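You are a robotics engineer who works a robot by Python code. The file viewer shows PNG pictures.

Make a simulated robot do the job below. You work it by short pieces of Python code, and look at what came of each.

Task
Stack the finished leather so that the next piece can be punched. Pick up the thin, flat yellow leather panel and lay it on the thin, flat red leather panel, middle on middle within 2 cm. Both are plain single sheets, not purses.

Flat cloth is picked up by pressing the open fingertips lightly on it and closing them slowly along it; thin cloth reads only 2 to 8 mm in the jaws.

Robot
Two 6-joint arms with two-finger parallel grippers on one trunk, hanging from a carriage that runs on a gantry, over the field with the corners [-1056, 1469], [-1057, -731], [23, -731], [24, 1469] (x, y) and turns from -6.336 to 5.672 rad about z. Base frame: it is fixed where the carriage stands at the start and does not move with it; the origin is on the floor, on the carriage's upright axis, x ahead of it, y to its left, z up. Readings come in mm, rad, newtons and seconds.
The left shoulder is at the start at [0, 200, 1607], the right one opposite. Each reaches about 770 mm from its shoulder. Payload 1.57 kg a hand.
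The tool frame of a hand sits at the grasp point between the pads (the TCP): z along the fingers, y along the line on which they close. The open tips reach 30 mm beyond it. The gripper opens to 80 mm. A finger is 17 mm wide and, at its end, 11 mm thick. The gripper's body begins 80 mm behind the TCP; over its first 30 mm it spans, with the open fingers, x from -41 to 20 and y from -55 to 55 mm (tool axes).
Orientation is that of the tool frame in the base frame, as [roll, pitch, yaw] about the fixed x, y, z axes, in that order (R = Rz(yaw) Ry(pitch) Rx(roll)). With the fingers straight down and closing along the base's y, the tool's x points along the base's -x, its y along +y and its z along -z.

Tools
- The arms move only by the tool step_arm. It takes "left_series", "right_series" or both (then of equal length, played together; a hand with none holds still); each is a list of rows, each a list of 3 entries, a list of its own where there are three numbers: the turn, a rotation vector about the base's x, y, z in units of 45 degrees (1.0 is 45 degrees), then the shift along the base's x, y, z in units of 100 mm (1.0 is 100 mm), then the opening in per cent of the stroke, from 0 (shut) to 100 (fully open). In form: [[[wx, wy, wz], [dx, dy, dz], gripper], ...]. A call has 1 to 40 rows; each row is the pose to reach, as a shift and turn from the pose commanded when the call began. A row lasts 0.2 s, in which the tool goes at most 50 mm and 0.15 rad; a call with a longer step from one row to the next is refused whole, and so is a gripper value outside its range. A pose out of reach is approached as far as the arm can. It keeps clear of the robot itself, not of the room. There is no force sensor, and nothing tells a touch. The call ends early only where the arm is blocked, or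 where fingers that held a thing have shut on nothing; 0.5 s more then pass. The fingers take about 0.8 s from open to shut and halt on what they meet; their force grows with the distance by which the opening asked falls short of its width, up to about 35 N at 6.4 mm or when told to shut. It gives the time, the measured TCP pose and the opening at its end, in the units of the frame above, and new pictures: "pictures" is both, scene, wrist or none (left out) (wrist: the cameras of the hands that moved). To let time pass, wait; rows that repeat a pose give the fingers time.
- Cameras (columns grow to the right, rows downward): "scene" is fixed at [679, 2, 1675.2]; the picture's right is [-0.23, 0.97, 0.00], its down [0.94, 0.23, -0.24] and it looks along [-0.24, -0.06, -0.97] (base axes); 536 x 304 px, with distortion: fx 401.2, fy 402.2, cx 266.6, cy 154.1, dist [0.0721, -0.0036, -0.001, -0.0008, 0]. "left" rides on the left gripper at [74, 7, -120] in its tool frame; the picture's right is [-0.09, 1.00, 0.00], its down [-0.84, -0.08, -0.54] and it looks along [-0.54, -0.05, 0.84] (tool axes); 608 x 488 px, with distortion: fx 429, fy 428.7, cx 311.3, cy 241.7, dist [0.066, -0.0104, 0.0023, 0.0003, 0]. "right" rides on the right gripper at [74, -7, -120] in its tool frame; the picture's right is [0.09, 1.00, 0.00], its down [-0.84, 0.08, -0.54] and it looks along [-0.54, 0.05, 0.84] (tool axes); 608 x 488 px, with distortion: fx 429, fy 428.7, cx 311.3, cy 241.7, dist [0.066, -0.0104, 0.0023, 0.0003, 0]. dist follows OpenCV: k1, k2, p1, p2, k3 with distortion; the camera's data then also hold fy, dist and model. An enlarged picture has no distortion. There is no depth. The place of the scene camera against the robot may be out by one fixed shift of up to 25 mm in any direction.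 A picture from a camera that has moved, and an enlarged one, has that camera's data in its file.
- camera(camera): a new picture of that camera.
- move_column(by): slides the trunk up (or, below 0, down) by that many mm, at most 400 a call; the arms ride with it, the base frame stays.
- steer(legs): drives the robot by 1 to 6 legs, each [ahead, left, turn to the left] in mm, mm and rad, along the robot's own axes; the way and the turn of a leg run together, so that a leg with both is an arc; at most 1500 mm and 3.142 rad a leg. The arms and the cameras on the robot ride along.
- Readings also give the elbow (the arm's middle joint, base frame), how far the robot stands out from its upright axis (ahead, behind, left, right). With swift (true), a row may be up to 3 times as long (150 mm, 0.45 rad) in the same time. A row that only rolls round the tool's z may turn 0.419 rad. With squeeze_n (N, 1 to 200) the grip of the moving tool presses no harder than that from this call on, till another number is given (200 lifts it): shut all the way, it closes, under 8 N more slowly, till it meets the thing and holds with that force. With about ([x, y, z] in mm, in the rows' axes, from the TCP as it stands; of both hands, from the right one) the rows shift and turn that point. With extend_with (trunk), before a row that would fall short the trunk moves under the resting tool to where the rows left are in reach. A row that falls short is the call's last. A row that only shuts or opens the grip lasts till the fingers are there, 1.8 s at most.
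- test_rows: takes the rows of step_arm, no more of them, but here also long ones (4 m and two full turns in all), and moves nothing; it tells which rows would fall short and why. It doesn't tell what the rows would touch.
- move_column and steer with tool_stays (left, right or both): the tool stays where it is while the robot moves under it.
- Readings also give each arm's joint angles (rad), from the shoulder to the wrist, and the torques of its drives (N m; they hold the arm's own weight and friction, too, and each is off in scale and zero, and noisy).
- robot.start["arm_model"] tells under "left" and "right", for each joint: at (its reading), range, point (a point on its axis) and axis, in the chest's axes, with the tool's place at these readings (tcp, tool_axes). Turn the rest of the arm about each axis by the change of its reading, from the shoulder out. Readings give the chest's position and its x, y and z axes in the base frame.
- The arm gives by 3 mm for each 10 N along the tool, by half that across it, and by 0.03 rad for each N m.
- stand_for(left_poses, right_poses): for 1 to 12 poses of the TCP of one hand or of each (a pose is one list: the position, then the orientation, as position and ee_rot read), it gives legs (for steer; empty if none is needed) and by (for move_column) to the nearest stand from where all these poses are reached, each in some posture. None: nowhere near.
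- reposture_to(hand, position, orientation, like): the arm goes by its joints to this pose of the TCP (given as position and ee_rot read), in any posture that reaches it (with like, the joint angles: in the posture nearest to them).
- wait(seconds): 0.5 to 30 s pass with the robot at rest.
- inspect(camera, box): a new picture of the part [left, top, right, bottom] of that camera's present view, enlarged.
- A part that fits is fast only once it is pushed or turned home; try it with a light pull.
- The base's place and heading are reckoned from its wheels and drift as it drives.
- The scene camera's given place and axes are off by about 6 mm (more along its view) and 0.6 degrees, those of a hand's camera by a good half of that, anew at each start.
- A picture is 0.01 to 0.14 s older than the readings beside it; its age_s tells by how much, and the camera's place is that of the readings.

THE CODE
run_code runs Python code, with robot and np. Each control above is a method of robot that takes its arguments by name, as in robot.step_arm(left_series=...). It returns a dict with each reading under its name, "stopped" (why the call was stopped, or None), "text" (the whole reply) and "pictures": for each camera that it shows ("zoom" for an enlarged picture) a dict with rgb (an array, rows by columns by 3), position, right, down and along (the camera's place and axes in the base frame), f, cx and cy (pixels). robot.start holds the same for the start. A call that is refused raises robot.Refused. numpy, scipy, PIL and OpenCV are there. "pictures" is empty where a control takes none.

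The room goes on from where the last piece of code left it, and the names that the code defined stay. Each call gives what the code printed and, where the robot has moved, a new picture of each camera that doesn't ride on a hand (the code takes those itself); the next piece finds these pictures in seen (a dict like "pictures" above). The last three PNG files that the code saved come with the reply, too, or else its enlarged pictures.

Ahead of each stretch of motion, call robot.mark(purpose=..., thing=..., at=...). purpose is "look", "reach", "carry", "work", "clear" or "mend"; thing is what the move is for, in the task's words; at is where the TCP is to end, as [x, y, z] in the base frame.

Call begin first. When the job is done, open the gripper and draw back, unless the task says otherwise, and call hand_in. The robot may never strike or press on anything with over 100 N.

Request:
begin()

```text
The code runs in /workdir/runs/start0.
time: 0.0
left_position: [228.6, 199.9, 941.0]
left_ee_rot: [3.141, 0.499, -3.139]
left_opening: 80.1
left_joint angles: [-0.002, -0.265, 0.0, 1.196, -0.003, -0.429, 0.005]
left_joint torques: [-0.31, 1.4, -0.07, 3.49, -0.01, 0.55, 0.04]
left_elbow: [-44.0, 202.3, 1305.3]
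right_position: [295.5, -161.5, 942.2]
right_ee_rot: [3.141, 0.0, -3.14]
right_opening: 80.4
right_joint angles: [-0.127, 0.307, 0.0, 0.653, 0.0, -0.96, 0.127]
right_joint torques: [-0.42, 7.41, -0.14, 2.69, -0.04, 0.02, -0.01]
right_elbow: [119.3, -183.8, 1328.4]
trunk travel left (down, up): [-607.0, 29.0]
robot x, y, heading: [-0.5, -4.5, -0.001]
stands out: [337.0, 110.0, 263.0, 270.0]
chest position: [-0.3, 1.2, 1607.1]
chest axes: [[1.0, 0.0, 0.0], [0.0, 1.0, 0.0], [0.0, 0.0, 1.0]]
at 0 s; pictures: scene
```

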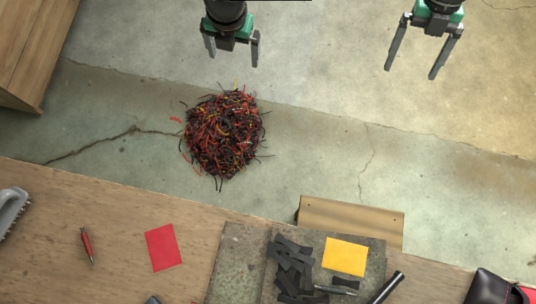

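```python
import json
from PIL import Image
print(robot.start.keys())
print(robot.start['text'])
print(robot.start['arm_model'])
p=robot.start['pictures']['scene']
print({k:v for k,v in p.items() if k!='rgb'})
Image.fromarray(p['rgb']).resize((1608,912),Image.LANCZOS).save('s.png')
for c in ['left','right']:
    r=robot.camera(camera=c)
    q=r['pictures'][c]
    print({k:v for k,v in q.items() if k!='rgb'})
    Image.fromarray(q['rgb']).save(c+'.png')
```

```text
dict_keys(['stopped', 'text', 'time', 'left_position', 'left_ee_rot', 'left_opening', 'left_joint angles', 'left_joint torques', 'left_elbow', 'right_position', 'right_ee_rot', 'right_opening', 'right_joint angles', 'right_joint torques', 'right_elbow', 'trunk travel left (down, up)', 'robot x, y, heading', 'stands out', 'chest position', 'chest axes', 'pictures', 'arm_model'])
time: 0.0
left_position: [228.6, 199.9, 941.0]
left_ee_rot: [3.141, 0.499, -3.139]
left_opening: 80.1
left_joint angles: [-0.002, -0.265, 0.0, 1.196, -0.003, -0.429, 0.005]
left_joint torques: [-0.31, 1.4, -0.07, 3.49, -0.01, 0.55, 0.04]
left_elbow: [-44.0, 202.3, 1305.3]
right_position: [295.5, -161.5, 942.2]
right_ee_rot: [3.141, 0.0, -3.14]
right_opening: 80.4
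right_joint angles: [-0.127, 0.307, 0.0, 0.653, 0.0, -0.96, 0.127]
right_joint torques: [-0.42, 7.41, -0.14, 2.69, -0.04, 0.02, -0.01]
right_elbow: [119.3, -183.8, 1328.4]
trunk travel left (down, up): [-607.0, 29.0]
robot x, y, heading: [-0.5, -4.5, -0.001]
stands out: [337.0, 110.0, 263.0, 270.0]
chest position: [-0.3, 1.2, 1607.1]
chest axes: [[1.0, 0.0, 0.0], [0.0, 1.0, 0.0], [0.0, 0.0, 1.0]]
{'left': {'at': [-0.00192, -0.26529, 0.0, 1.19503, -0.00367, -0.4297, 0.00471], 'range': [[-1.8675, 1.8675], [-1.15192, 2.16421], [0.0, 0.0], [0.03491, 2.56563], [-2.86234, 2.86234], [-0.95993, 2.00713], [-3.00197, 3.00197]], 'point': [[0.0, 199.6, 95.2], [0.0, 199.6, 0.0], [-23.8, 199.6, -87.7], [-47.2, 199.7, -301.0], [-6.9, 199.6, -372.8], [121.2, 199.3, -468.5], [154.8, 199.4, -529.9]], 'axis': [[0.0, 0.0, 1.0], [-0.0018, -1.0, 0.0], [0.0, 0.0, 0.0], [-0.0018, -1.0, 0.0], [-0.8014, 0.0015, 0.5982], [-0.004, -1.0, -0.0029], [-0.4793, -0.0006, 0.8777]], 'slides': [False, False, False, False, False, False, False], 'tcp': [229.1, 199.5, -665.9], 'tool_axes': [[-0.8777, 0.0001, -0.4793], [-0.0002, 1.0, 0.0006], [0.4793, 0.0006, -0.8777]]}, 'right': {'at': [-0.12671, 0.30683, 0.0, 0.65345, 0.0, -0.95993, 0.12671], 'range': [[-1.8675, 1.8675], [-1.15192, 2.16421], [0.0, 0.0], [0.03491, 2.56563], [-2.86234, 2.86234], [-0.95993, 2.00713], [-3.00197, 3.00197]], 'point': [[0.0, -199.6, 95.2], [0.0, -199.6, 0.0], [27.2, -196.1, -86.6], [122.4, -184.0, -278.6], [164.5, -178.6, -349.1], [294.4, -162.1, -440.8], [294.5, -162.1, -510.8]], 'axis': [[0.0, 0.0, -1.0], [0.1263, -0.992, 0.0], [0.0, 0.0, 0.0], [0.1263, -0.992, 0.0], [0.8128, 0.1035, -0.5733], [0.1263, -0.992, 0.0], [0.0003, 0.0001, -1.0]], 'slides': [False, False, False, False, False, False, False], 'tcp': [294.5, -162.1, -665.8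], 'tool_axes': [[-1.0, 0.0, -0.0003], [0.0, 1.0, 0.0001], [0.0003, 0.0001, -1.0]]}}
{'position': array([ 679. ,    2. , 1675.2]), 'right': array([-0.2327,  0.9726,  0.    ]), 'down': array([ 0.9429,  0.2256, -0.2449]), 'along': array([-0.2382, -0.057 , -0.9696]), 'f': 401.2, 'cx': 266.6, 'cy': 154.1, 'fy': 402.2, 'dist': array([ 0.0721, -0.0036, -0.001 , -0.0008,  0.    ]), 'model': 'radial', 'age_s': 0.019}
{'position': array([ 105.7,  205.7, 1012.9]), 'right': array([0.0819, 0.9956, 0.0454]), 'down': array([ 0.4746, -0.079 ,  0.8767]), 'along': array([ 0.8765, -0.0502, -0.4789]), 'f': 429.0, 'cx': 311.3, 'cy': 241.7, 'fy': 428.7, 'dist': array([ 0.066 , -0.0104,  0.0023,  0.0003,  0.    ]), 'model': 'radial', 'age_s': 0.019}
{'position': array([ 221. , -168.5, 1061. ]), 'right': array([-0.0915,  0.9959,  0.0012]), 'down': array([0.8381, 0.0762, 0.5401]), 'along': array([ 0.5378,  0.0505, -0.8416]), 'f': 429.0, 'cx': 311.3, 'cy': 241.7, 'fy': 428.7, 'dist': array([ 0.066 , -0.0104,  0.0023,  0.0003,  0.    ]), 'model': 'radial', 'age_s': 0.03}
at 0 s; pictures: s.png, left.png, right.png
```

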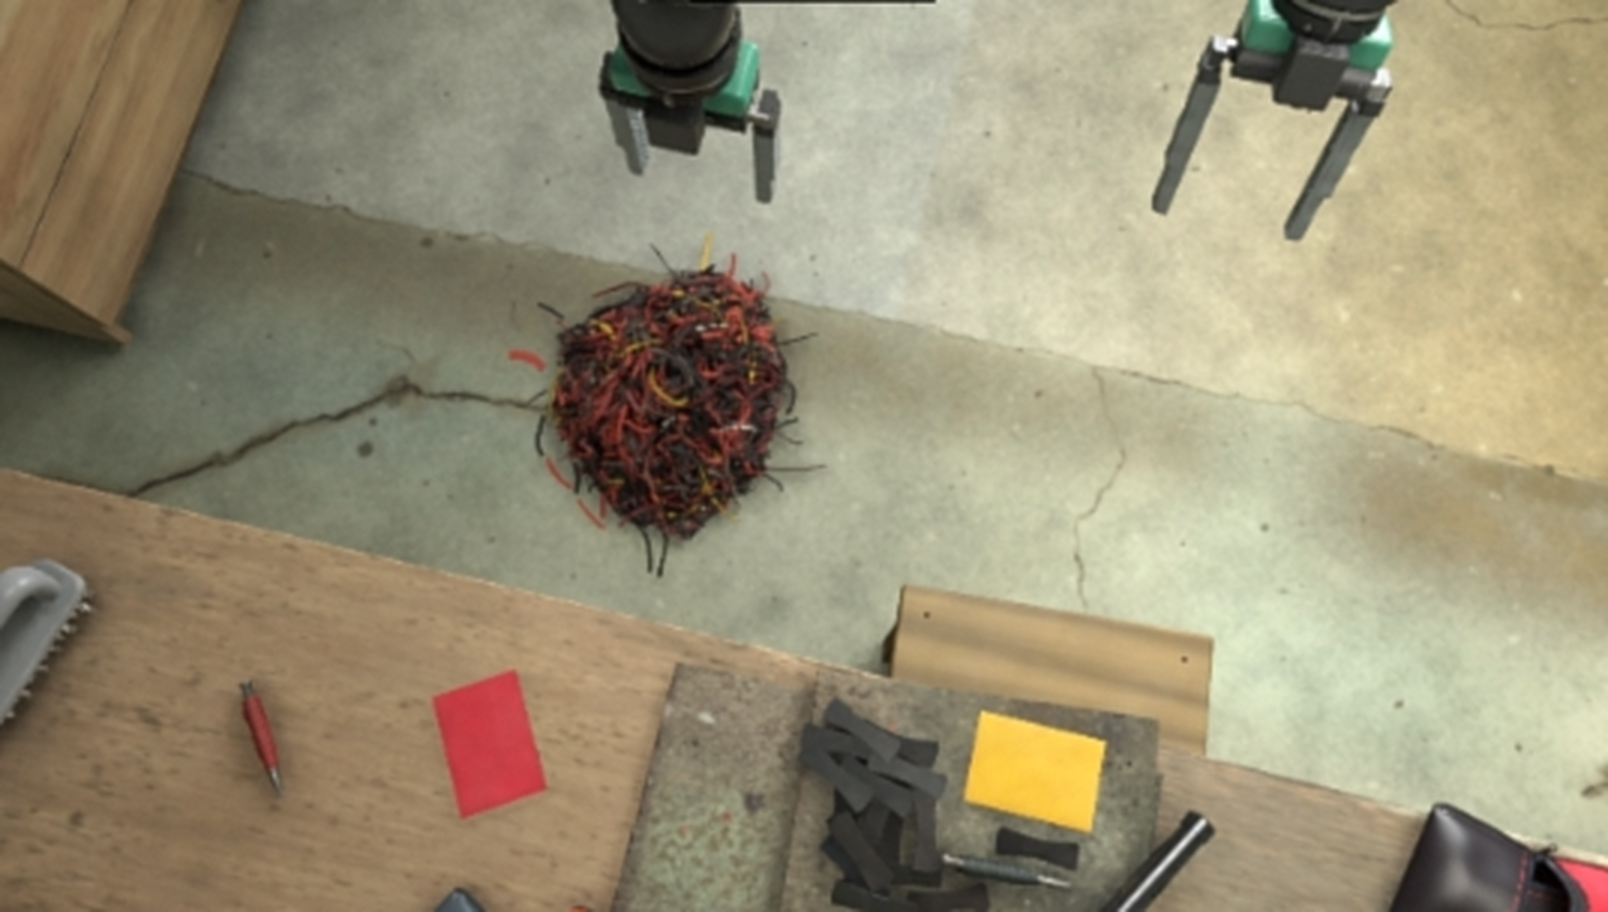

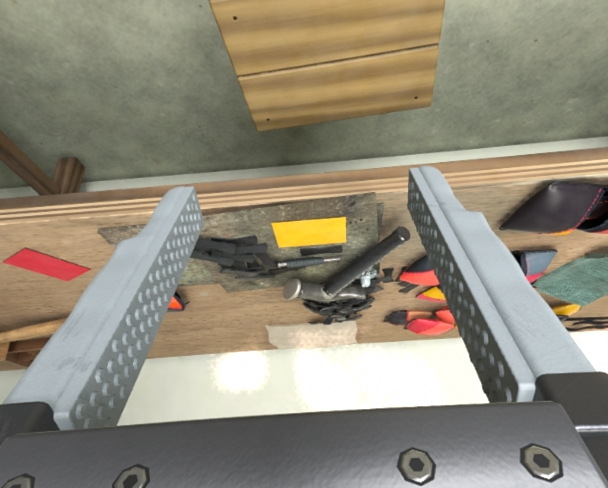

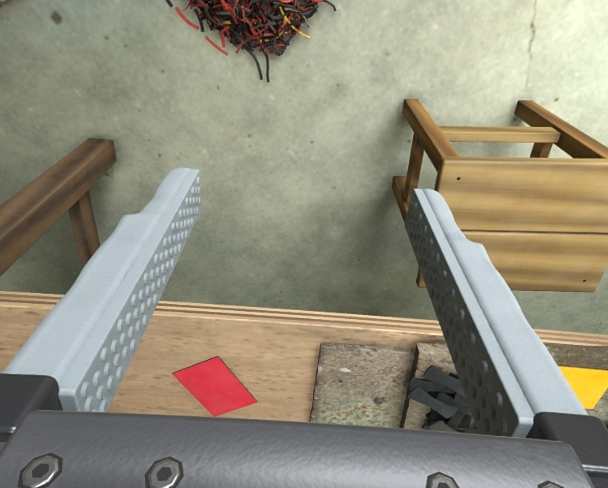

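```python
import cv2
def meta(q): return {k:v for k,v in q.items() if k!='rgb'}
Z={}
for name,c,b in [('sy','scene',[290,215,410,304]),('ly','left',[250,185,400,305]),('sr','scene',[115,210,215,285])]:
    r=robot.inspect(camera=c,box=b)
    q=r['pictures']['zoom']; Z[name]=q
    print(name,q['rgb'].shape,meta(q))
    Image.fromarray(q['rgb']).save(name+'.png')
```

```text
sy (306, 536, 3) {'position': array([ 679. ,    2. , 1675.2]), 'right': array([-0.2327,  0.9726,  0.    ]), 'down': array([ 0.9429,  0.2256, -0.2449]), 'along': array([-0.2382, -0.057 , -0.9696]), 'f': 1395.8, 'cx': -19.6, 'cy': -209.6, 'age_s': 0.019}
ly (486, 608, 3) {'position': array([ 105.7,  205.7, 1012.9]), 'right': array([0.0819, 0.9956, 0.0454]), 'down': array([ 0.4746, -0.079 ,  0.8767]), 'along': array([ 0.8765, -0.0502, -0.4789]), 'f': 1739.7, 'cx': 248.7, 'cy': 230.0, 'age_s': 0.019}
sr (306, 536, 3) {'position': array([ 679. ,    2. , 1675.2]), 'right': array([-0.2327,  0.9726,  0.    ]), 'down': array([ 0.9429,  0.2256, -0.2449]), 'along': array([-0.2382, -0.057 , -0.9696]), 'f': 1652.7, 'cx': 681.9, 'cy': -227.5, 'age_s': 0.019}
at 0 s; pictures: sy.png, ly.png, sr.png
```

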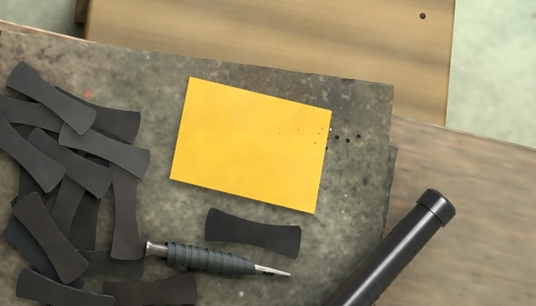

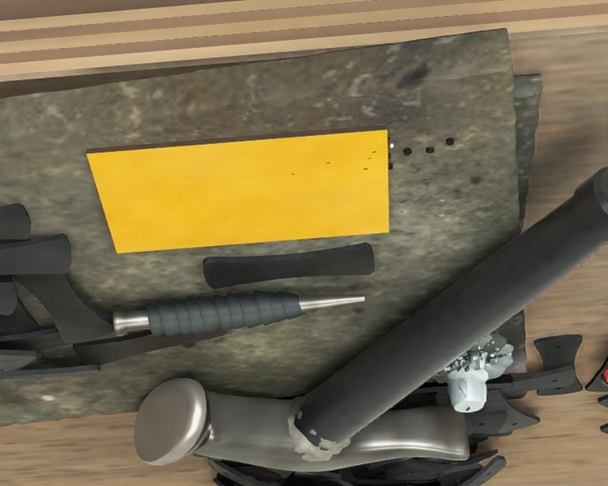

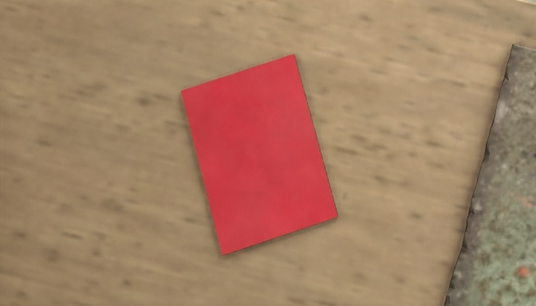

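```python
for name,c,b in [('rr','right',[155,335,275,431]),('lr','left',[0,215,120,311]),('ry','right',[488,330,608,426])]:
    r=robot.inspect(camera=c,box=b)
    q=r['pictures']['zoom']; Z[name]=q
    print(name,q['rgb'].shape,meta(q))
    Image.fromarray(q['rgb']).save(name+'.png')
```

```text
rr (486, 608, 3) {'position': array([ 221. , -168.5, 1061. ]), 'right': array([-0.0915,  0.9959,  0.0012]), 'down': array([0.8381, 0.0762, 0.5401]), 'along': array([ 0.5378,  0.0505, -0.8416]), 'f': 2198.1, 'cx': 791.4, 'cy': -470.6, 'age_s': 0.03}
lr (486, 608, 3) {'position': array([ 105.7,  205.7, 1012.9]), 'right': array([0.0819, 0.9956, 0.0454]), 'down': array([ 0.4746, -0.079 ,  0.8767]), 'along': array([ 0.8765, -0.0502, -0.4789]), 'f': 2201.4, 'cx': 1562.3, 'cy': 136.4, 'age_s': 0.019}
ry (486, 608, 3) {'position': array([ 221. , -168.5, 1061. ]), 'right': array([-0.0915,  0.9959,  0.0012]), 'down': array([0.8381, 0.0762, 0.5401]), 'along': array([ 0.5378,  0.0505, -0.8416]), 'f': 2205.1, 'cx': -879.1, 'cy': -438.3, 'age_s': 0.03}
at 0 s; pictures: rr.png, lr.png, ry.png
```

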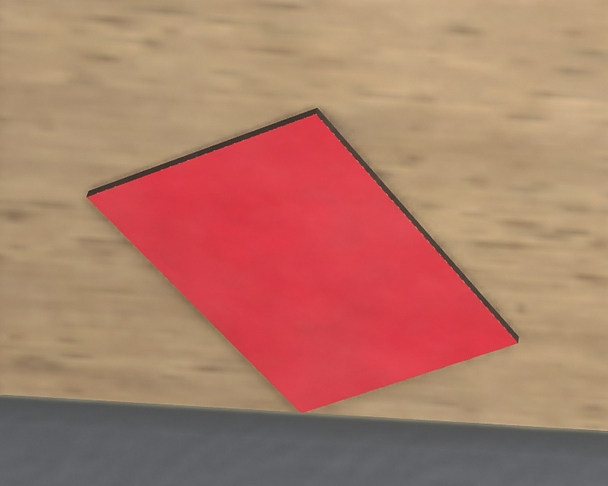

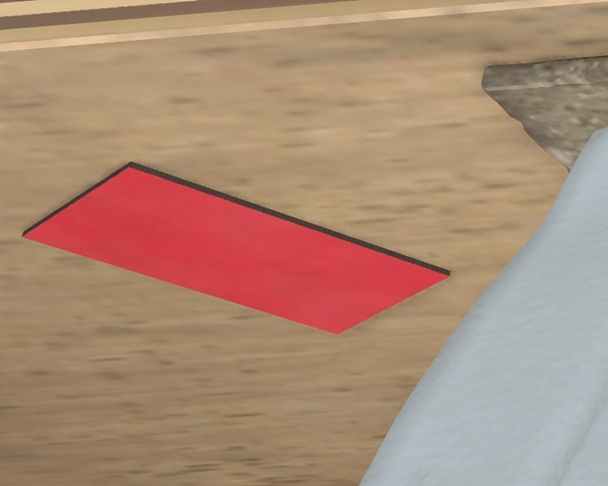

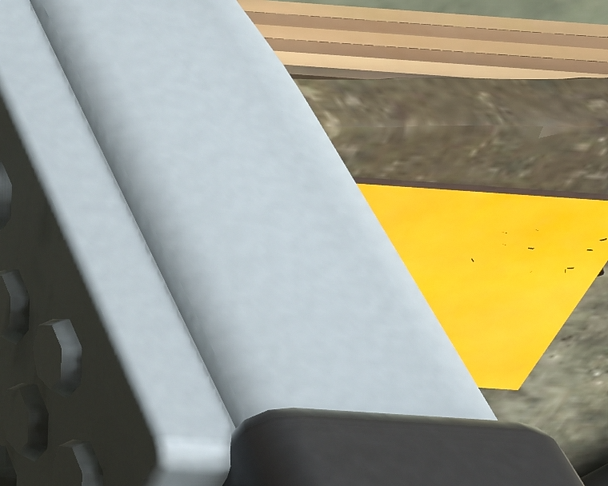

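```python
def ray(q,u,v):
    if 'dist' in q and q.get('dist') is not None:
        K=np.array([[q['f'],0,q['cx']],[0,q['fy'],q['cy']],[0,0,1]])
        x,y=cv2.undistortPoints(np.array([[[u,v]]],float),K,np.array(q['dist']))[0,0]
    else:
        x=(u-q['cx'])/q['f']; y=(v-q['cy'])/q['f']
    d=x*np.array(q['right'])+y*np.array(q['down'])+np.array(q['along'])
    return np.array(q['position'],float), d/np.linalg.norm(d)
def tri(rs):
    A=np.zeros((3,3));b=np.zeros(3)
    for o,d in rs:
        M=np.eye(3)-np.outer(d,d);A+=M;b+=M@o
    p=np.linalg.solve(A,b)
    return p,[round(float(np.linalg.norm(np.cross(p-o,d))),1) for o,d in rs]
def onz(q,u,v,z):
    o,d=ray(q,u,v); return o+d*(z-o[2])/d[2]
def proj(q,P):
    d=np.array(P)-q['position']
    c=np.array([d@q['right'],d@q['down'],d@q['along']])
    if 'dist' in q:
        K=np.array([[q['f'],0,q['cx']],[0,q['fy'],q['cy']],[0,0,1]])
        return cv2.projectPoints(c[None],np.zeros(3),np.zeros(3),K,np.array(q['dist']))[0][0,0]
    return np.array([q['cx']+q['f']*c[0]/c[2],q['cy']+q['f']*c[1]/c[2]])
np.set_printoptions(precision=1,suppress=True)
# yellow: near-right(-y), near-left, far-left, far-right
Y={'sy':[(190,76.5),(331.5,110),(314,213),(170,179)],'ly':[(87,153.5),(387,129.5),(388.5,232),(118,253)]}
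Rr={'sr':[(181.5,91),(294,54.5),(337,216.5),(223,254.5)],'rr':[(87,196),(317,113),(518,344),(302,412)],'lr':[(22,236.5),(130,166.5),(451,275.5),(338,334)]}
for nm,D in [('Y',Y),('R',Rr),('R hands',{k:Rr[k] for k in ['rr','lr']})]:
    P=[]
    for i in range(4):
        rs=[ray(Z[k],*D[k][i]) for k in D]
        if nm=='Y' and i==2: print('  with right',tri(rs+[ray(Z['ry'],519,390)]), tri([rs[1],ray(Z['ry'],519,390)]))
        p,e=tri(rs);P.append(p);print(nm,i,p,e)
    P=np.array(P);print('centre',P.mean(0),'sides',[np.linalg.norm(P[i]-P[(i+1)%4]).round(1) for i in range(4)])
```

```text
Y 0 [602.6 127.2 708. ] [3.1, 3.1]
Y 1 [602.7 226.4 707.8] [1.3, 1.3]
  with right (array([669. , 227.2, 707.1]), [2.4, 3.9, 5.0]) (array([659.9, 223.6, 712.2]), [3.0, 3.0])
Y 2 [671.2 226.1 709.8] [1.4, 1.4]
Y 3 [671.6 127.3 709.8] [3.0, 3.0]
centre [637.  176.8 708.8] sides [np.float64(99.2), np.float64(68.5), np.float64(98.7), np.float64(69.0)]
R 0 [ 687.3 -306.   682.5] [8.8, 5.2, 8.3]
R 1 [ 651.6 -247.   682. ] [8.2, 4.9, 8.0]
R 2 [ 736.1 -194.9  683. ] [7.0, 5.2, 7.3]
R 3 [ 771.3 -253.6  683.5] [7.9, 5.7, 8.0]
centre [ 711.6 -250.4  682.8] sides [np.float64(68.9), np.float64(99.3), np.float64(68.4), np.float64(99.0)]
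R hands 0 [ 670.9 -301.5  693.2] [3.0, 3.0]
R hands 1 [ 636.9 -244.2  692.1] [2.7, 2.7]
R hands 2 [ 721.6 -193.7  691.5] [3.4, 3.4]
R hands 3 [ 754.5 -250.9  692.8] [3.9, 3.9]
centre [ 696.  -247.6  692.4] sides [np.float64(66.6), np.float64(98.7), np.float64(66.0), np.float64(97.8)]
at 0 s; pictures: none, as the robot has not moved
```

```python
from scipy.spatial.transform import Rotation as Rot
from scipy.optimize import least_squares
AM=robot.start['arm_model']
def fk(h,q,full=False):
    m=AM[h];R=np.eye(3);t=np.zeros(3);pts=[]
    for i in range(7):
        a=np.array(m['axis'][i]);p=np.array(m['point'][i])
        pts.append(R@p+t)
        if np.linalg.norm(a)<.5: continue
        Ri=Rot.from_rotvec(a/np.linalg.norm(a)*(q[i]-m['at'][i])).as_matrix()
        t=R@(p-Ri@p)+t;R=R@Ri
    P=R@np.array(m['tcp'])+t; T=R@np.array(m['tool_axes']).T
    return (P,T,np.array(pts)) if full else (P,T)
def Rz(a): return Rot.from_euler('z',a).as_matrix()
D0=np.diag([-1.,1,-1])
def rpy(R): return Rot.from_matrix(R).as_euler('xyz').tolist()
np.set_printoptions(precision=3,suppress=True)
for tilt in [0,2,4,6,8,10]:
    t=np.radians(tilt)
    for q4 in [0.035,0.15,0.3]:
        q=[0,0.96+t-q4,0,q4,0,-0.96,0]
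        P,T=fk('right',q);print(tilt,q4,P.round(0),T[:,2])
for h in ['left','right']:
  for yaw in [90,-90]:
    for nm,pos,y in [('Y',[637,177,738],yaw),('R',[700,-248,720],yaw-58)]:
        try:
            r=robot.stand_for(**{h+'_poses':[pos+rpy(Rz(np.radians(y))@D0)]})
            print(h,nm,y,r['text'])
        except robot.Refused as e: print('ref',e)
S=robot.start['pictures']['scene']
for uv in [(42,114),(82,0),(0,88),(0,0),(535,0),(267,0)]:
    print(uv,[onz(S,*uv,z).round(0) for z in (0,400,800)])
```

```text
0 0.035 [ 435. -200. -543.] [-0.  0. -1.]
0 0.15 [ 416. -200. -572.] [-0.  0. -1.]
0 0.3 [ 386. -200. -606.] [-0.  0. -1.]
2 0.035 [ 454. -200. -527.] [ 0.035  0.    -0.999]
2 0.15 [ 436. -200. -557.] [ 0.035  0.    -0.999]
2 0.3 [ 406. -200. -592.] [ 0.035  0.    -0.999]
4 0.035 [ 472. -200. -511.] [ 0.07   0.    -0.998]
4 0.15 [ 455. -200. -541.] [ 0.07   0.    -0.998]
4 0.3 [ 427. -200. -578.] [ 0.07   0.    -0.998]
6 0.035 [ 490. -200. -494.] [ 0.104  0.    -0.995]
6 0.15 [ 473. -200. -525.] [ 0.104  0.    -0.995]
6 0.3 [ 447. -200. -562.] [ 0.104  0.    -0.995]
8 0.035 [ 507. -200. -477.] [ 0.139  0.    -0.99 ]
8 0.15 [ 491. -200. -508.] [ 0.139  0.    -0.99 ]
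8 0.3 [ 466. -200. -546.] [ 0.139  0.    -0.99 ]
10 0.035 [ 523. -200. -459.] [ 0.174  0.    -0.985]
10 0.15 [ 509. -200. -491.] [ 0.174  0.    -0.985]
10 0.3 [ 485. -200. -530.] [ 0.174  0.    -0.985]
left Y 90 legs: None
by: None
left R 32 legs: None
by: None
left Y -90 legs: None
by: None
left R -148 legs: None
by: None
right Y 90 legs: None
by: None
right R 32 legs: None
by: None
right Y -90 legs: None
by: None
right R -148 legs: None
by: None
(42, 114) [array([  320., -1080.,     0.]), array([ 406., -822.,  400.]), array([ 492., -563.,  800.])]
(82, 0) [array([ -248., -1099.,     0.]), array([ -26., -836.,  400.]), array([ 195., -573.,  800.])]
(0, 88) [array([  250., -1291.,     0.]), array([ 353., -983.,  400.]), array([ 455., -674.,  800.])]
(0, 0) [array([ -152., -1448.,     0.]), array([   46., -1102.,   400.]), array([ 245., -755.,  800.])]
(535, 0) [array([-722.,  930.,    0.]), array([-388.,  708.,  400.]), array([-53., 487., 800.])]
(267, 0) [array([-459., -268.,    0.]), array([-187., -204.,  400.]), array([  84., -139.,  800.])]
at 0 s; pictures: scene
```

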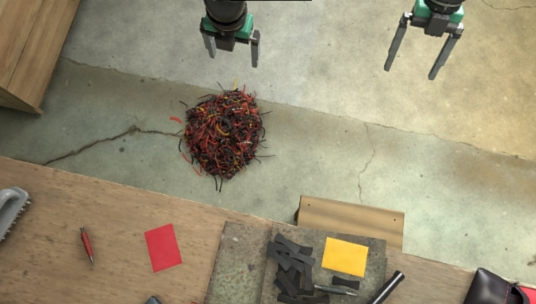

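```python
for name,c,b in [('tipA','right',[125,150,226,231]),('tipB','right',[385,172,486,253]),('yedge','left',[262,200,362,280])]:
    r=robot.inspect(camera=c,box=b)
    q=r['pictures']['zoom']; Z[name]=q
    print(name,q['rgb'].shape,meta(q))
    Image.fromarray(q['rgb']).save(name+'.png')
st=robot.start
def pose(r,h='right'): return np.array(r[h+'_position'],float),Rot.from_euler('xyz',r[h+'_ee_rot']).as_matrix()
P0,R0=pose(st)
for nm,s in [('tipA',-1),('tipB',1)]:
    for x in (-8.5,8.5):
        print(nm,x,proj(Z[nm],P0+R0@np.array([x,s*40.1,30])),proj(Z[nm],P0+R0@np.array([x,s*51.1,30])))
```

```text
tipA (486, 608, 3) {'position': array([ 221. , -168.5, 1061. ]), 'right': array([-0.091,  0.996,  0.001]), 'down': array([0.838, 0.076, 0.54 ]), 'along': array([ 0.538,  0.051, -0.842]), 'f': 2586.2, 'cx': 1115.1, 'cy': 551.0, 'age_s': 0.03}
tipB (486, 608, 3) {'position': array([ 221. , -168.5, 1061. ]), 'right': array([-0.091,  0.996,  0.001]), 'down': array([0.838, 0.076, 0.54 ]), 'along': array([ 0.538,  0.051, -0.842]), 'f': 2581.0, 'cx': -437.1, 'cy': 418.8, 'age_s': 0.03}
yedge (486, 608, 3) {'position': array([ 105.7,  205.7, 1012.9]), 'right': array([0.082, 0.996, 0.045]), 'down': array([ 0.475, -0.079,  0.877]), 'along': array([ 0.876, -0.05 , -0.479]), 'f': 2606.9, 'cx': 299.7, 'cy': 253.6, 'age_s': 0.019}
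tipA -8.5 [489.316 346.815] [318.344 333.404]
tipA 8.5 [478.197 103.46 ] [297.328  88.446]
tipB -8.5 [150.031 310.072] [311.906 322.769]
tipB 8.5 [207.154  78.407] [377.888  92.58 ]
at 0 s; pictures: tipA.png, tipB.png, yedge.png
```

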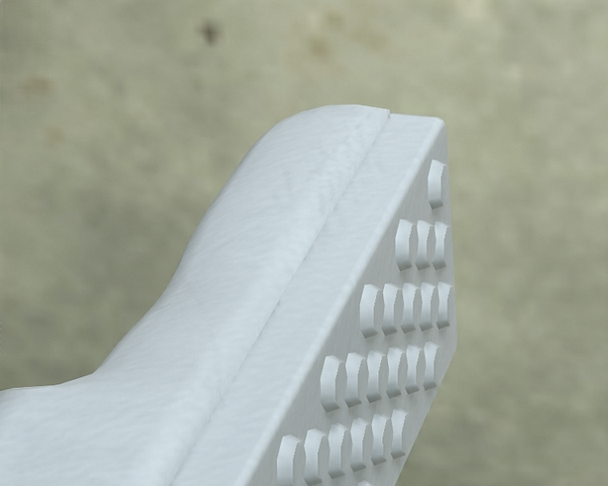

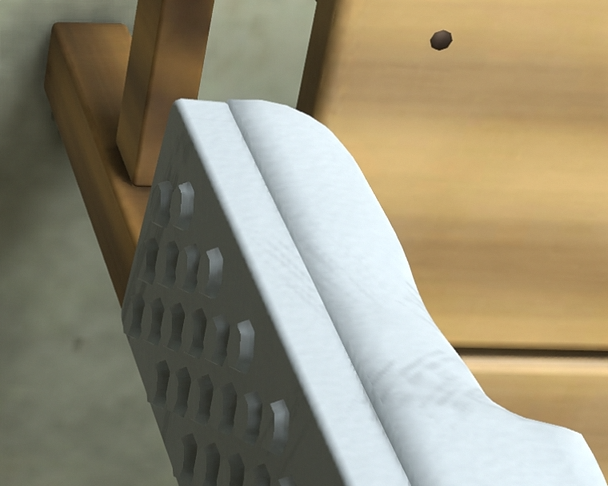

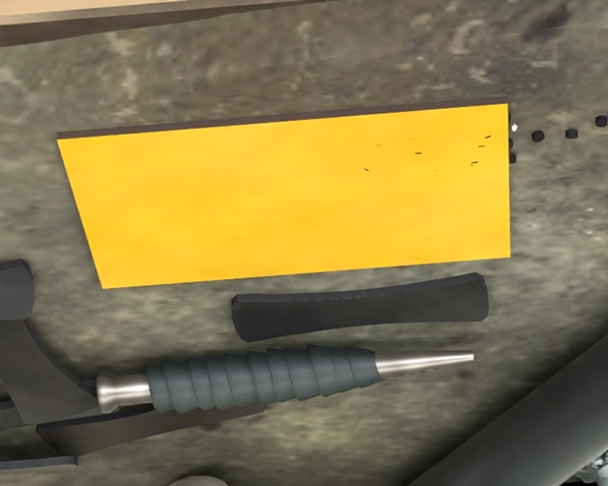

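```python
for x,z in [(370,980),(385,995),(395,1010),(405,1020),(415,1035),(425,1050),(405,960),(420,1000)]:
    rows=[[[0,0,0],((np.array([x,-200,z])-P0)/100).tolist(),100]]
    try:
        r=robot.test_rows(right_series=rows);print(x,z,'TEST',r['text'])
    except robot.Refused as e: print('ref',e)
    r=robot.stand_for(right_poses=[[x,-200,z]+rpy(D0)]);print('   STAND',r['text'].replace('\n',' '))
for x in (560,590,600,610,620,630):
    r=robot.stand_for(right_poses=[[x,177,740]+rpy(Rz(np.pi/2)@D0)]);print(x,'   STAND',r['text'].replace('\n',' '))
for a in (-25,-18,-10,10,18,25):
  for h in ('left','right'):
    r=robot.stand_for(**{h+'_poses':[[626,177,740]+rpy(Rot.from_euler('x',a,degrees=True).as_matrix()@Rz(np.pi/2)@D0)]});print(a,h,'   STAND',r['text'].replace('\n',' '))
```

```text
370 980 TEST right hand would fall short: row 1 (row 1: the arm is stretched; short by 12.0 mm and 0.0 rad; no clear posture reaches the last pose from here; it does with the tool turned by [0.0, -0.524, 0.0] rad about the base axes; with extend_with the robot looks for a place from which the rows are in reach)
   STAND legs: [[20.4, 0.1, 0.0], [0.0, 0.0, 1.047]] by: 0.0
385 995 TEST right hand would fall short: row 1 (row 1: joint 5 at its end (1 is at the shoulder); short by 86.0 mm and 0.0 rad; no clear posture reaches the last pose from here; it does with the tool turned by [0.0, -0.524, 0.0] rad about the base axes; with extend_with the robot looks for a place from which the rows are in reach)
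   STAND legs: [[20.4, 0.1, 0.0], [0.0, 0.0, 1.047]] by: 0.0
395 1010 TEST right hand would fall short: row 1 (row 1: joint 5 at its end (1 is at the shoulder); short by 116.0 mm and 0.0 rad; another posture of the arm reaches the last pose; with extend_with the robot looks for a place from which the rows are in reach)
   STAND legs: None by: None
405 1020 TEST right hand would fall short: row 1 (row 1: joint 5 at its end (1 is at the shoulder); short by 129.0 mm and 0.0 rad; another posture of the arm reaches the last pose; with extend_with the robot looks for a place from which the rows are in reach)
   STAND legs: None by: None
415 1035 TEST right hand would fall short: row 1 (row 1: joint 5 at its end (1 is at the shoulder); short by 147.0 mm and 0.0 rad; another posture of the arm reaches the last pose; with extend_with the robot looks for a place from which the rows are in reach)
   STAND legs: None by: None
425 1050 TEST right hand would fall short: row 1 (row 1: joint 5 at its end (1 is at the shoulder); short by 169.0 mm and 0.0 rad; another posture of the arm reaches the last pose; with extend_with the robot looks for a place from which the rows are in reach)
   STAND legs: None by: None
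405 960 TEST right hand would fall short: row 1 (row 1: the arm is stretched; short by 87.0 mm and 0.0 rad; no clear posture reaches the last pose from here; with extend_with the robot looks for a place from which the rows are in reach)
   STAND legs: None by: None
420 1000 TEST right hand would fall short: row 1 (row 1: the arm is stretched; short by 79.0 mm and 0.0 rad; no clear posture reaches the last pose from here; with extend_with the robot looks for a place from which the rows are in reach)
   STAND legs: [[20.3, -149.9, 0.0], [0.0, 0.0, 1.571]] by: 0.0
560    STAND legs: None by: None
590    STAND legs: None by: None
600    STAND legs: None by: None
610    STAND legs: None by: None
620    STAND legs: None by: None
630    STAND legs: None by: None
-25 left    STAND legs: [[20.4, 150.1, 0.0], [0.0, 0.0, -1.047]] by: -500.0
-25 right    STAND legs: [[20.4, 300.1, 0.0], [0.0, 0.0, 1.571]] by: -500.0
-18 left    STAND legs: [[20.4, 150.1, 0.0], [0.0, 0.0, -1.047]] by: -500.0
-18 right    STAND legs: [[20.4, 300.1, 0.0], [0.0, 0.0, 1.571]] by: -500.0
-10 left    STAND legs: None by: None
-10 right    STAND legs: None by: None
10 left    STAND legs: None by: None
10 right    STAND legs: None by: None
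18 left    STAND legs: [[20.4, 0.1, 0.0], [0.0, 0.0, -1.047]] by: -500.0
18 right    STAND legs: [[20.4, 300.1, 0.0], [0.0, 0.0, 0.524]] by: -600.0
25 left    STAND legs: [[20.4, 75.1, 0.0], [0.0, 0.0, -1.571]] by: -500.0
25 right    STAND legs: [[20.4, 300.1, 0.0], [0.0, 0.0, 0.524]] by: -600.0
at 0 s; pictures: scene
```

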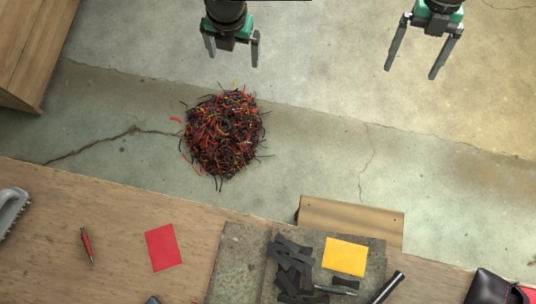

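```python
IDX=[0,1,3,4,5,6]
def ik(h,P,T,q0):
    def f(x):
        q=np.zeros(7);q[IDX]=x
        p,t=fk(h,q)
        return np.r_[(p-P)/200,Rot.from_matrix(t@T.T).as_rotvec()]
    s=least_squares(f,np.array(q0,float)[IDX],method='lm')
    q=np.zeros(7);q[IDX]=s.x
    return q,np.linalg.norm(s.fun)
def tool(longdeg,alpha,flip=False):
    # fingers lean by alpha toward the direction longdeg; they close across that direction
    R=Rz(np.radians(longdeg))@Rot.from_euler('y',-alpha,degrees=True).as_matrix()@D0
    return R@Rz(np.pi) if flip else R
def to_chest(P,T,c,psi):
    R=Rz(psi);return R.T@(np.array(P)-c),R.T@T
def tcp_for(corner,T):
    s=8.5 if T[2,0]<0 else -8.5
    return np.array(corner)-T@np.array([s,0,30])
np.set_printoptions(precision=2,suppress=True,linewidth=160)
for h,psi in [('right',60),('right',70),('left',-70)]:
  for ys in (-40,0,30):
    for zc in (1100,1160):
      for alpha in (19,):
        sg=-1 if h=='right' else 1
        c=np.array([22,ys-sg*200*np.cos(np.radians(psi)),zc])
        out=[]
        for C,ld in [([627,177,711],90),([698,-248,692],31)]:
            T=tool(ld,alpha);P=tcp_for(C,T)
            Pc,Tc=to_chest(P,T,c,np.radians(psi))
            q,e=ik(h,Pc,Tc,[1.2,0.8,0,1.0,2.8,1.5,0])
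            q=(q+np.pi)%(2*np.pi)-np.pi
            out.append((q,round(e,3)))
        print(h,psi,ys,zc,alpha,*out)
```

```text
right 60 -40 1100 19 (array([ 0.73,  0.72,  0.  ,  1.25, -2.81,  1.85,  2.  ]), np.float64(0.0)) (array([ 1.56,  1.33,  0.  , -0.18, -2.8 ,  1.01,  1.93]), np.float64(0.0))
right 60 -40 1160 19 (array([ 0.73,  0.69,  0.  ,  1.06, -2.83,  1.64,  1.93]), np.float64(0.0)) (array([ 1.56,  1.04,  0.  ,  0.25, -2.83,  1.12,  1.98]), np.float64(0.033))
right 60 0 1100 19 (array([ 0.82,  0.68,  0.  ,  1.32, -2.8 ,  1.91,  1.93]), np.float64(0.0)) (array([ 1.63,  1.15,  0.  ,  0.25, -2.83,  1.25,  1.95]), np.float64(0.026))
right 60 0 1160 19 (array([ 0.82,  0.64,  0.  ,  1.15, -2.82,  1.7 ,  1.86]), np.float64(0.0)) (array([ 1.62,  1.04,  0.  ,  0.25, -2.82,  1.09,  1.92]), np.float64(0.102))
right 60 30 1100 19 (array([ 0.88,  0.66,  0.  ,  1.37, -2.79,  1.95,  1.88]), np.float64(0.0)) (array([ 1.67,  1.16,  0.  ,  0.25, -2.83,  1.23,  1.91]), np.float64(0.083))
right 60 30 1160 19 (array([ 0.88,  0.61,  0.  ,  1.2 , -2.81,  1.74,  1.8 ]), np.float64(0.0)) (array([ 1.66,  1.05,  0.  ,  0.25, -2.82,  1.07,  1.88]), np.float64(0.159))
right 70 -40 1100 19 (array([ 0.89,  0.67,  0.  ,  1.35, -2.81,  1.89,  2.02]), np.float64(0.0)) (array([ 1.75,  0.87,  0.  ,  0.86, -2.85,  1.57,  2.1 ]), np.float64(0.0))
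right 70 -40 1160 19 (array([ 0.89,  0.63,  0.  ,  1.17, -2.83,  1.68,  1.95]), np.float64(0.0)) (array([ 1.75,  1.12,  0.  ,  0.05, -2.8 ,  1.03,  1.92]), np.float64(0.0))
right 70 0 1100 19 (array([ 0.98,  0.63,  0.  ,  1.42, -2.79,  1.95,  1.96]), np.float64(0.0)) (array([ 1.82,  1.04,  0.  ,  0.51, -2.84,  1.41,  1.98]), np.float64(0.0))
right 70 0 1160 19 (array([ 0.98,  0.58,  0.  ,  1.26, -2.81,  1.75,  1.88]), np.float64(0.0)) (array([ 1.81,  1.04,  0.  ,  0.25, -2.82,  1.12,  1.9 ]), np.float64(0.061))
right 70 30 1100 19 (array([ 1.05,  0.61,  0.  ,  1.46, -2.78,  1.99,  1.9 ]), np.float64(0.0)) (array([ 1.86,  1.16,  0.  ,  0.25, -2.82,  1.26,  1.89]), np.float64(0.043))
right 70 30 1160 19 (array([ 1.05,  0.56,  0.  ,  1.3 , -2.81,  1.79,  1.82]), np.float64(0.0)) (array([ 1.86,  1.04,  0.  ,  0.25, -2.82,  1.1 ,  1.86]), np.float64(0.119))
left -70 -40 1100 19 (array([ 1.55,  0.67,  0.  ,  1.35,  2.81,  1.89, -2.02]), np.float64(0.0)) (array([ 0.7 ,  0.87,  0.  ,  0.86,  2.85,  1.57, -2.1 ]), np.float64(0.0))
left -70 -40 1160 19 (array([ 1.55,  0.63,  0.  ,  1.17,  2.83,  1.68, -1.95]), np.float64(0.0)) (array([ 0.7 ,  0.94,  0.  ,  0.45,  2.84,  1.25, -2.  ]), np.float64(0.0))
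left -70 0 1100 19 (array([ 1.46,  0.63,  0.  ,  1.42,  2.79,  1.95, -1.96]), np.float64(0.0)) (array([ 0.63,  1.04,  0.  ,  0.51,  2.84,  1.41, -1.98]), np.float64(0.0))
left -70 0 1160 19 (array([ 1.46,  0.58,  0.  ,  1.26,  2.81,  1.75, -1.88]), np.float64(0.0)) (array([ 0.63,  1.04,  0.  ,  0.25,  2.82,  1.12, -1.9 ]), np.float64(0.06))
left -70 30 1100 19 (array([ 1.39,  0.61,  0.  ,  1.46,  2.78,  1.99, -1.9 ]), np.float64(0.0)) (array([ 0.58,  1.16,  0.  ,  0.25,  2.82,  1.26, -1.89]), np.float64(0.042))
left -70 30 1160 19 (array([ 1.39,  0.56,  0.  ,  1.3 ,  2.81,  1.79, -1.83]), np.float64(0.0)) (array([ 0.59,  1.04,  0.  ,  0.25,  2.82,  1.1 , -1.86]), np.float64(0.118))
at 0 s; pictures: none, as the robot has not moved
```

```python
h='left';psi=-np.pi/2
for ys in (-20,-35,-50):
  for zc in (1110,1130,1150):
    for alpha in (19,20):
        c=np.array([21,ys,zc]);out=[]
        for C,ld in [([627,177,711],90),([627,177,761],90),([660,-40,780],60),([698,-248,740],31),([703,-248,688],31)]:
            T=tool(ld,alpha);P=tcp_for(C,T)
            q,e=ik(h,*to_chest(P,T,c,psi),[1.4,0.7,0,1.3,2.8,1.7,-2])
            out.append(q[[0,3,4,5]])
        print(ys,zc,alpha,*out)
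c=np.array([21,-35,1607.])
T=tool(90,20);P=tcp_for([627,165,711+25+477],T)
q1,e=ik(h,*to_chest(P,T,c,psi),[1.4,0.7,0,1.3,2.8,1.7,-2]);print(P,q1,e)
q0=np.array(st['left_joint angles'])
A=Rz(psi)@fk(h,q0)[0]+c
for s in np.linspace(0,1,11):
    p,t=fk(h,q0+(q1-q0)*s);p=Rz(psi)@p+c
    d=(P-A)/np.linalg.norm(P-A)
    print(round(s,1),p.round(0),np.linalg.norm(np.cross(p-A,d)).round(0))
for name,c_,b in [('LtipA','left',[125,168,226,249]),('LtipB','left',[380,150,481,231])]:
    r=robot.inspect(camera=c_,box=b)
    q=r['pictures']['zoom']; Z[name]=q
    Image.fromarray(q['rgb']).save(name+'.png')
PL,RL=pose(st,'left')
for nm,s in [('LtipA',-1),('LtipB',1)]:
    for x in (-8.5,8.5):
        print(nm,x,proj(Z[nm],PL+RL@np.array([x,s*40.,30])))
print(RL.T@(Z['LtipA']['position']-PL),[ (RL.T@Z['LtipA'][k]).round(4).tolist() for k in ('right','down','along')])
```

```text
-20 1110 19 [1.86 1.43 2.8  1.92] [1.86 1.53 2.78 2.07] [1.36 1.63 2.76 2.16] [1.   0.97 2.84 1.71] [1.   0.73 2.84 1.49]
-20 1110 20 [1.85 1.44 2.79 1.91] [1.85 1.53 2.76 2.07] [1.35 1.64 2.74 2.15] [0.99 0.99 2.83 1.71] [1.   0.75 2.83 1.49]
-20 1130 19 [1.86 1.38 2.81 1.85] [1.86 1.49 2.79 2.01] [1.36 1.61 2.78 2.1 ] [1.   0.92 2.84 1.64] [1.   0.6  2.84 1.38]
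-20 1130 20 [1.85 1.39 2.79 1.85] [1.85 1.5  2.77 2.01] [1.35 1.61 2.76 2.09] [0.99 0.93 2.83 1.64] [1.   0.63 2.82 1.39]
-20 1150 19 [1.86 1.33 2.82 1.78] [1.86 1.45 2.8  1.95] [1.36 1.57 2.79 2.04] [1.   0.84 2.85 1.57] [1.   0.32 2.82 1.2 ]
-20 1150 20 [1.85 1.33 2.8  1.78] [1.85 1.46 2.78 1.94] [1.35 1.58 2.77 2.03] [0.99 0.86 2.83 1.57] [1.   0.4  2.81 1.24]
-35 1110 19 [1.9  1.4  2.81 1.89] [1.9  1.5  2.79 2.05] [1.4  1.65 2.77 2.16] [1.02 1.05 2.84 1.74] [1.03 0.84 2.85 1.53]
-35 1110 20 [1.89 1.41 2.79 1.89] [1.89 1.51 2.77 2.04] [1.39 1.66 2.75 2.15] [1.02 1.07 2.83 1.74] [1.02 0.85 2.83 1.53]
-35 1130 19 [1.9  1.35 2.82 1.83] [1.9  1.47 2.8  1.99] [1.4  1.62 2.78 2.1 ] [1.02 1.   2.85 1.68] [1.03 0.73 2.85 1.44]
-35 1130 20 [1.89 1.36 2.8  1.82] [1.89 1.47 2.78 1.98] [1.39 1.63 2.76 2.09] [1.02 1.01 2.83 1.68] [1.02 0.75 2.83 1.44]
-35 1150 19 [1.9  1.29 2.82 1.76] [1.9  1.43 2.81 1.93] [1.4  1.59 2.79 2.04] [1.02 0.93 2.85 1.61] [1.03 0.59 2.84 1.33]
-35 1150 20 [1.89 1.3  2.8  1.75] [1.89 1.43 2.79 1.92] [1.39 1.6  2.77 2.03] [1.02 0.95 2.83 1.6 ] [1.02 0.62 2.82 1.34]
-50 1110 19 [1.93 1.37 2.82 1.87] [1.93 1.47 2.8  2.02] [1.43 1.66 2.77 2.15] [1.05 1.12 2.85 1.77] [1.06 0.92 2.85 1.57]
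-50 1110 20 [1.92 1.38 2.8  1.86] [1.92 1.48 2.78 2.02] [1.43 1.67 2.75 2.15] [1.04 1.13 2.83 1.77] [1.05 0.94 2.84 1.57]
-50 1130 19 [1.93 1.32 2.82 1.8 ] [1.93 1.43 2.81 1.96] [1.43 1.64 2.79 2.09] [1.05 1.07 2.85 1.7 ] [1.06 0.83 2.85 1.48]
-50 1130 20 [1.92 1.32 2.81 1.8 ] [1.92 1.44 2.79 1.96] [1.43 1.64 2.77 2.09] [1.04 1.08 2.83 1.7 ] [1.05 0.85 2.84 1.48]
-50 1150 19 [1.93 1.26 2.83 1.73] [1.93 1.39 2.81 1.9 ] [1.43 1.6  2.8  2.03] [1.05 1.01 2.85 1.64] [1.06 0.72 2.85 1.39]
-50 1150 20 [1.92 1.27 2.81 1.73] [1.92 1.4  2.8  1.9 ] [1.43 1.61 2.78 2.03] [1.04 1.02 2.84 1.63] [1.05 0.74 2.83 1.39]
[ 627.    162.73 1244.1 ] [ 1.86  0.61  0.    1.44  2.78  1.92 -2.01] 2.927305008728648e-15
0.0 [ 220. -265.  942.] 0.0
0.1 [ 270. -367. 1008.] 132.0
0.2 [ 376. -421. 1093.] 260.0
0.3 [ 505. -406. 1176.] 346.0
0.4 [ 621. -325. 1240.] 368.0
0.5 [ 697. -203. 1276.] 329.0
0.6 [ 725.  -75. 1282.] 249.0
0.7 [ 715.   32. 1268.] 159.0
0.8 [ 687.  104. 1247.] 84.0
0.9 [ 655.  143. 1236.] 35.0
1.0 [ 627.  163. 1244.] 0.0
LtipA -8.5 [552.32 291.31]
LtipA 8.5 [495.55  60.55]
LtipB -8.5 [225.09 298.45]
LtipB 8.5 [235.06  55.85]
[  73.49    6.19 -121.94] [[-0.0959, 0.9954, 0.0012], [-0.8361, -0.0799, -0.5428], [-0.5403, -0.053, 0.8399]]
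at 0 s; pictures: LtipA.png, LtipB.png
```

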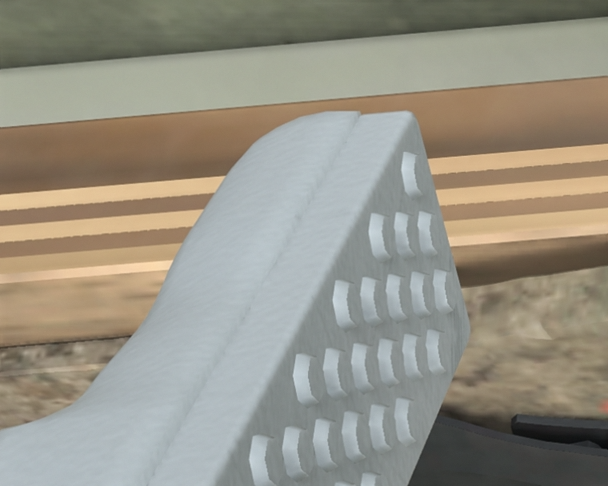

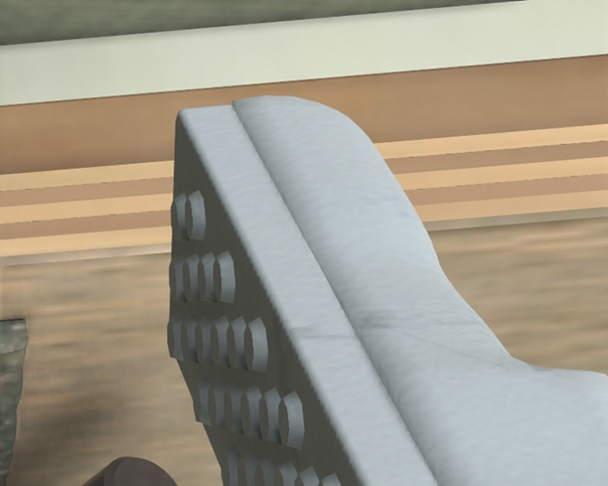

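```python
def pert(q,dt,dr):
    R=Rot.from_rotvec(dr).as_matrix();o={k:v for k,v in q.items() if k!='rgb'}
    o['position']=q['position']+dt
    for k in ('right','down','along'): o[k]=R@q[k]
    return o
def rect(p,L,W):
    x,y,z,a=p;u=np.array([np.cos(a),np.sin(a),0]);v=np.array([-u[1],u[0],0]);c=np.array([x,y,z])
    return c,u*L/2,v*W/2
def ycorn(p,L,W):
    c,u,v=rect(p,L,W);return [c-u+v,c+u+v,c+u-v,c-u-v]
def rcorn(p,L,W):
    c,u,v=rect(p,L,W);return [c-u-v,c-u+v,c+u+v,c+u-v]
camof={'sy':0,'sr':0,'ly':1,'lr':1,'LtipA':1,'LtipB':1,'rr':2,'ry':2,'tipA':2,'tipB':2}
def res(x):
    E=x[:18].reshape(3,6);r=[]
    C={k:pert(Z[k],E[i,:3],E[i,3:]) for k,i in camof.items()}
    yc=ycorn(x[18:22],x[26],x[27]);rc=rcorn(x[22:26],x[28],x[29])
    for k in Y:
        for i in range(4): r+=list(proj(C[k],yc[i])-Y[k][i])
    r+=list(proj(C['ry'],yc[2])-(519,390))
    for k in Rr:
        for i in range(4): r+=list(proj(C[k],rc[i])-Rr[k][i])
    for k,P,R,s,uv in [('LtipA',PL,RL,-1,(414,111)),('LtipB',PL,RL,1,(177,108)),('tipA',P0,R0,-1,(444,119)),('tipB',P0,R0,1,(176,98))]:
        r+=list((proj(C[k],P+R@np.array([8.5,s*40.5,30]))-uv)/20)
    r+=list(E[0,:3]/11)+list(E[0,3:]/0.007)+list(E[1:,:3].ravel()/2.5)+list(E[1:,3:].ravel()/0.0045)
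    return np.array(r)
x0=np.r_[np.zeros(18),630,177,710,np.pi/2,700,-248,690,0.55,99,68,99,68]
s=least_squares(res,x0);xb=s.x
sd=np.sqrt(np.diag(np.linalg.inv(s.jac.T@s.jac)))
np.set_printoptions(precision=3)
print(2*s.cost,xb[:18].reshape(3,6),xb[18:],sd[18:],sep='\n')
Yc=xb[18:21];Rc=xb[22:25]
np.set_printoptions(precision=2)
for psd in (-78,):
 for ysh in (-40,-60):
  for zc in (1140,1160):
    for alpha in (20,):
        psi=np.radians(psd);c=np.array([21,ysh-200*np.cos(psi),zc]);out=[]
        for C,ld in [(Yc-[0,0,2],90),(Yc+[0,0,50],90),([690,-40,765],60),(Rc+[0,0,50],31),(Rc+[5,0,-3],31)]:
            T=tool(ld,alpha);P=tcp_for(C,T)
            q,e=ik(h,*to_chest(P,T,c,psi),[1.4,0.7,0,1.3,2.8,1.7,-2])
            out.append(q[[0,3,4,5]])
        print(c,alpha,*out)
```

```text
17.92201524707457
[[-6.714 -1.386 13.215 -0.     0.003 -0.002]
 [ 0.414  3.563 -2.316  0.002  0.007  0.002]
 [-2.018  1.9    0.192 -0.002 -0.004  0.002]]
[ 627.992  180.297  706.643    1.57   706.938 -248.717  682.177    0.549   99.188   70.028   99.72    69.377]
[2.93  1.381 2.362 0.004 3.412 2.216 2.79  0.003 0.661 0.601 0.613 0.537]
[  21.    -81.58 1140.  ] 20 [1.69 1.26 2.81 1.74] [1.69 1.39 2.79 1.91] [1.2  1.38 2.8  1.91] [0.83 0.85 2.84 1.56] [0.83 0.37 2.82 1.21]
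[  21.    -81.58 1160.  ] 20 [1.69 1.19 2.81 1.67] [1.69 1.35 2.8  1.85] [1.2  1.34 2.8  1.85] [0.83 0.76 2.83 1.47] [0.84 0.25 2.8  1.09]
[  21.   -101.58 1140.  ] 20 [1.73 1.21 2.81 1.7 ] [1.73 1.35 2.8  1.88] [1.25 1.4  2.8  1.91] [0.86 0.96 2.84 1.6 ] [0.87 0.64 2.83 1.33]
[  21.   -101.58 1160.  ] 20 [1.73 1.14 2.82 1.63] [1.73 1.3  2.81 1.81] [1.25 1.36 2.81 1.85] [0.86 0.89 2.84 1.52] [0.87 0.39 2.82 1.17]
at 0 s; pictures: none, as the robot has not moved
```

```python
ALPHA=20
Tp=tool(90,ALPHA);Ppick=tcp_for(Yc-[0,0,2],Tp)
th=np.radians(-78)
V=np.array([[np.sin(th),-(1-np.cos(th))],[1-np.cos(th),np.sin(th)]])/th
l1=np.linalg.solve(V,[20,-25]);l2=Rz(th)[:2,:2].T@np.array([0,-93])
print(l1,l2,Ppick)
robot.mark(purpose='reach',thing='yellow leather panel',at=Ppick.tolist())
r=robot.steer(legs=[[l1[0],l1[1],th],[l2[0],l2[1],0]])
print(r['text']);last=r
```

```text
[33.83 -7.4 ] [ 90.97 -19.34] [627.99 178.02 735.74]
time: 4.7
left_position: [259.8, -302.7, 942.0]
left_ee_rot: [3.141, 0.499, 1.77]
left_opening: 80.1
left_joint angles: [-0.002, -0.265, 0.0, 1.196, -0.003, -0.429, 0.005]
left_joint torques: [-0.22, 1.5, -0.01, 3.36, 0.0, 0.58, 0.01]
left_elbow: [205.5, -33.9, 1305.8]
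right_position: [-83.2, -437.1, 942.2]
right_ee_rot: [3.139, -0.001, 1.769]
right_opening: 80.4
right_joint angles: [-0.127, 0.307, 0.0, 0.653, 0.0, -0.96, 0.127]
right_joint torques: [-0.49, 7.15, -0.15, 2.66, -0.04, 0.05, 0.01]
right_elbow: [-140.9, -274.0, 1328.6]
trunk travel left (down, up): [-607.0, 29.0]
robot x, y, heading: [19.3, -117.9, -1.373]
stands out: [337.0, 110.0, 263.0, 270.0]
chest position: [19.0, -118.1, 1607.8]
chest axes: [[0.1958, -0.9807, 0.0], [0.9807, 0.1958, 0.0], [0.0, 0.0, 1.0]]
at 5 s; pictures: scene
```

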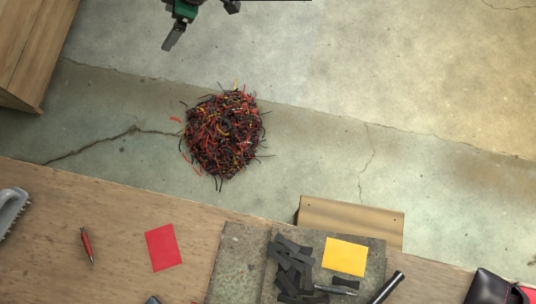

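```python
def chest(r): return np.array(r['chest position'],float),np.arctan2(r['chest axes'][0][1],r['chest axes'][0][0])
c,psi=chest(last)
Ph=Ppick+[0,-15,30+477]
qh,e=ik('left',*to_chest(Ph,Tp,c,psi),[1.4,0.7,0,1.3,2.8,1.7,-2]);print(qh,e)
Image.fromarray(robot.camera(camera='right')['pictures']['right']['rgb']).save('right.png')
try:
    r=robot.reposture_to(hand='left',position=Ph.tolist(),orientation=rpy(Tp),like=qh.tolist());print(r['text']);last=r
    Image.fromarray(robot.camera(camera='left')['pictures']['left']['rgb']).save('left.png')
except robot.Refused as e: print('refused',e)
```

```text
[ 1.75  0.68  0.    1.3   2.81  1.83 -2.06] 3.4667752096148473e-15
time: 8.4
left_position: [627.9, 161.8, 1242.1]
left_ee_rot: [-3.141, 0.352, -1.57]
left_opening: 80.1
left_joint angles: [1.752, 0.675, 0.0, 1.3, 2.805, 1.829, -2.059]
left_joint torques: [-0.02, 12.95, -0.1, 4.47, -0.24, -0.06, -0.03]
left_elbow: [416.4, 1.5, 1390.1]
right_position: [-83.3, -437.5, 942.2]
right_ee_rot: [3.139, -0.001, 1.769]
right_opening: 80.4
right_joint angles: [-0.126, 0.307, 0.0, 0.653, 0.0, -0.96, 0.126]
right_joint torques: [-0.63, 6.81, -0.14, 3.01, -0.08, 0.02, 0.03]
right_elbow: [-140.9, -274.0, 1328.6]
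trunk travel left (down, up): [-607.0, 29.0]
robot x, y, heading: [19.3, -118.3, -1.373]
stands out: [337.0, 183.0, 707.0, 270.0]
chest position: [19.0, -118.5, 1607.8]
chest axes: [[0.1957, -0.9807, 0.0], [0.9807, 0.1957, 0.0], [0.0, 0.0, 1.0]]
at 8 s; pictures: scene, right.png, left.png
```

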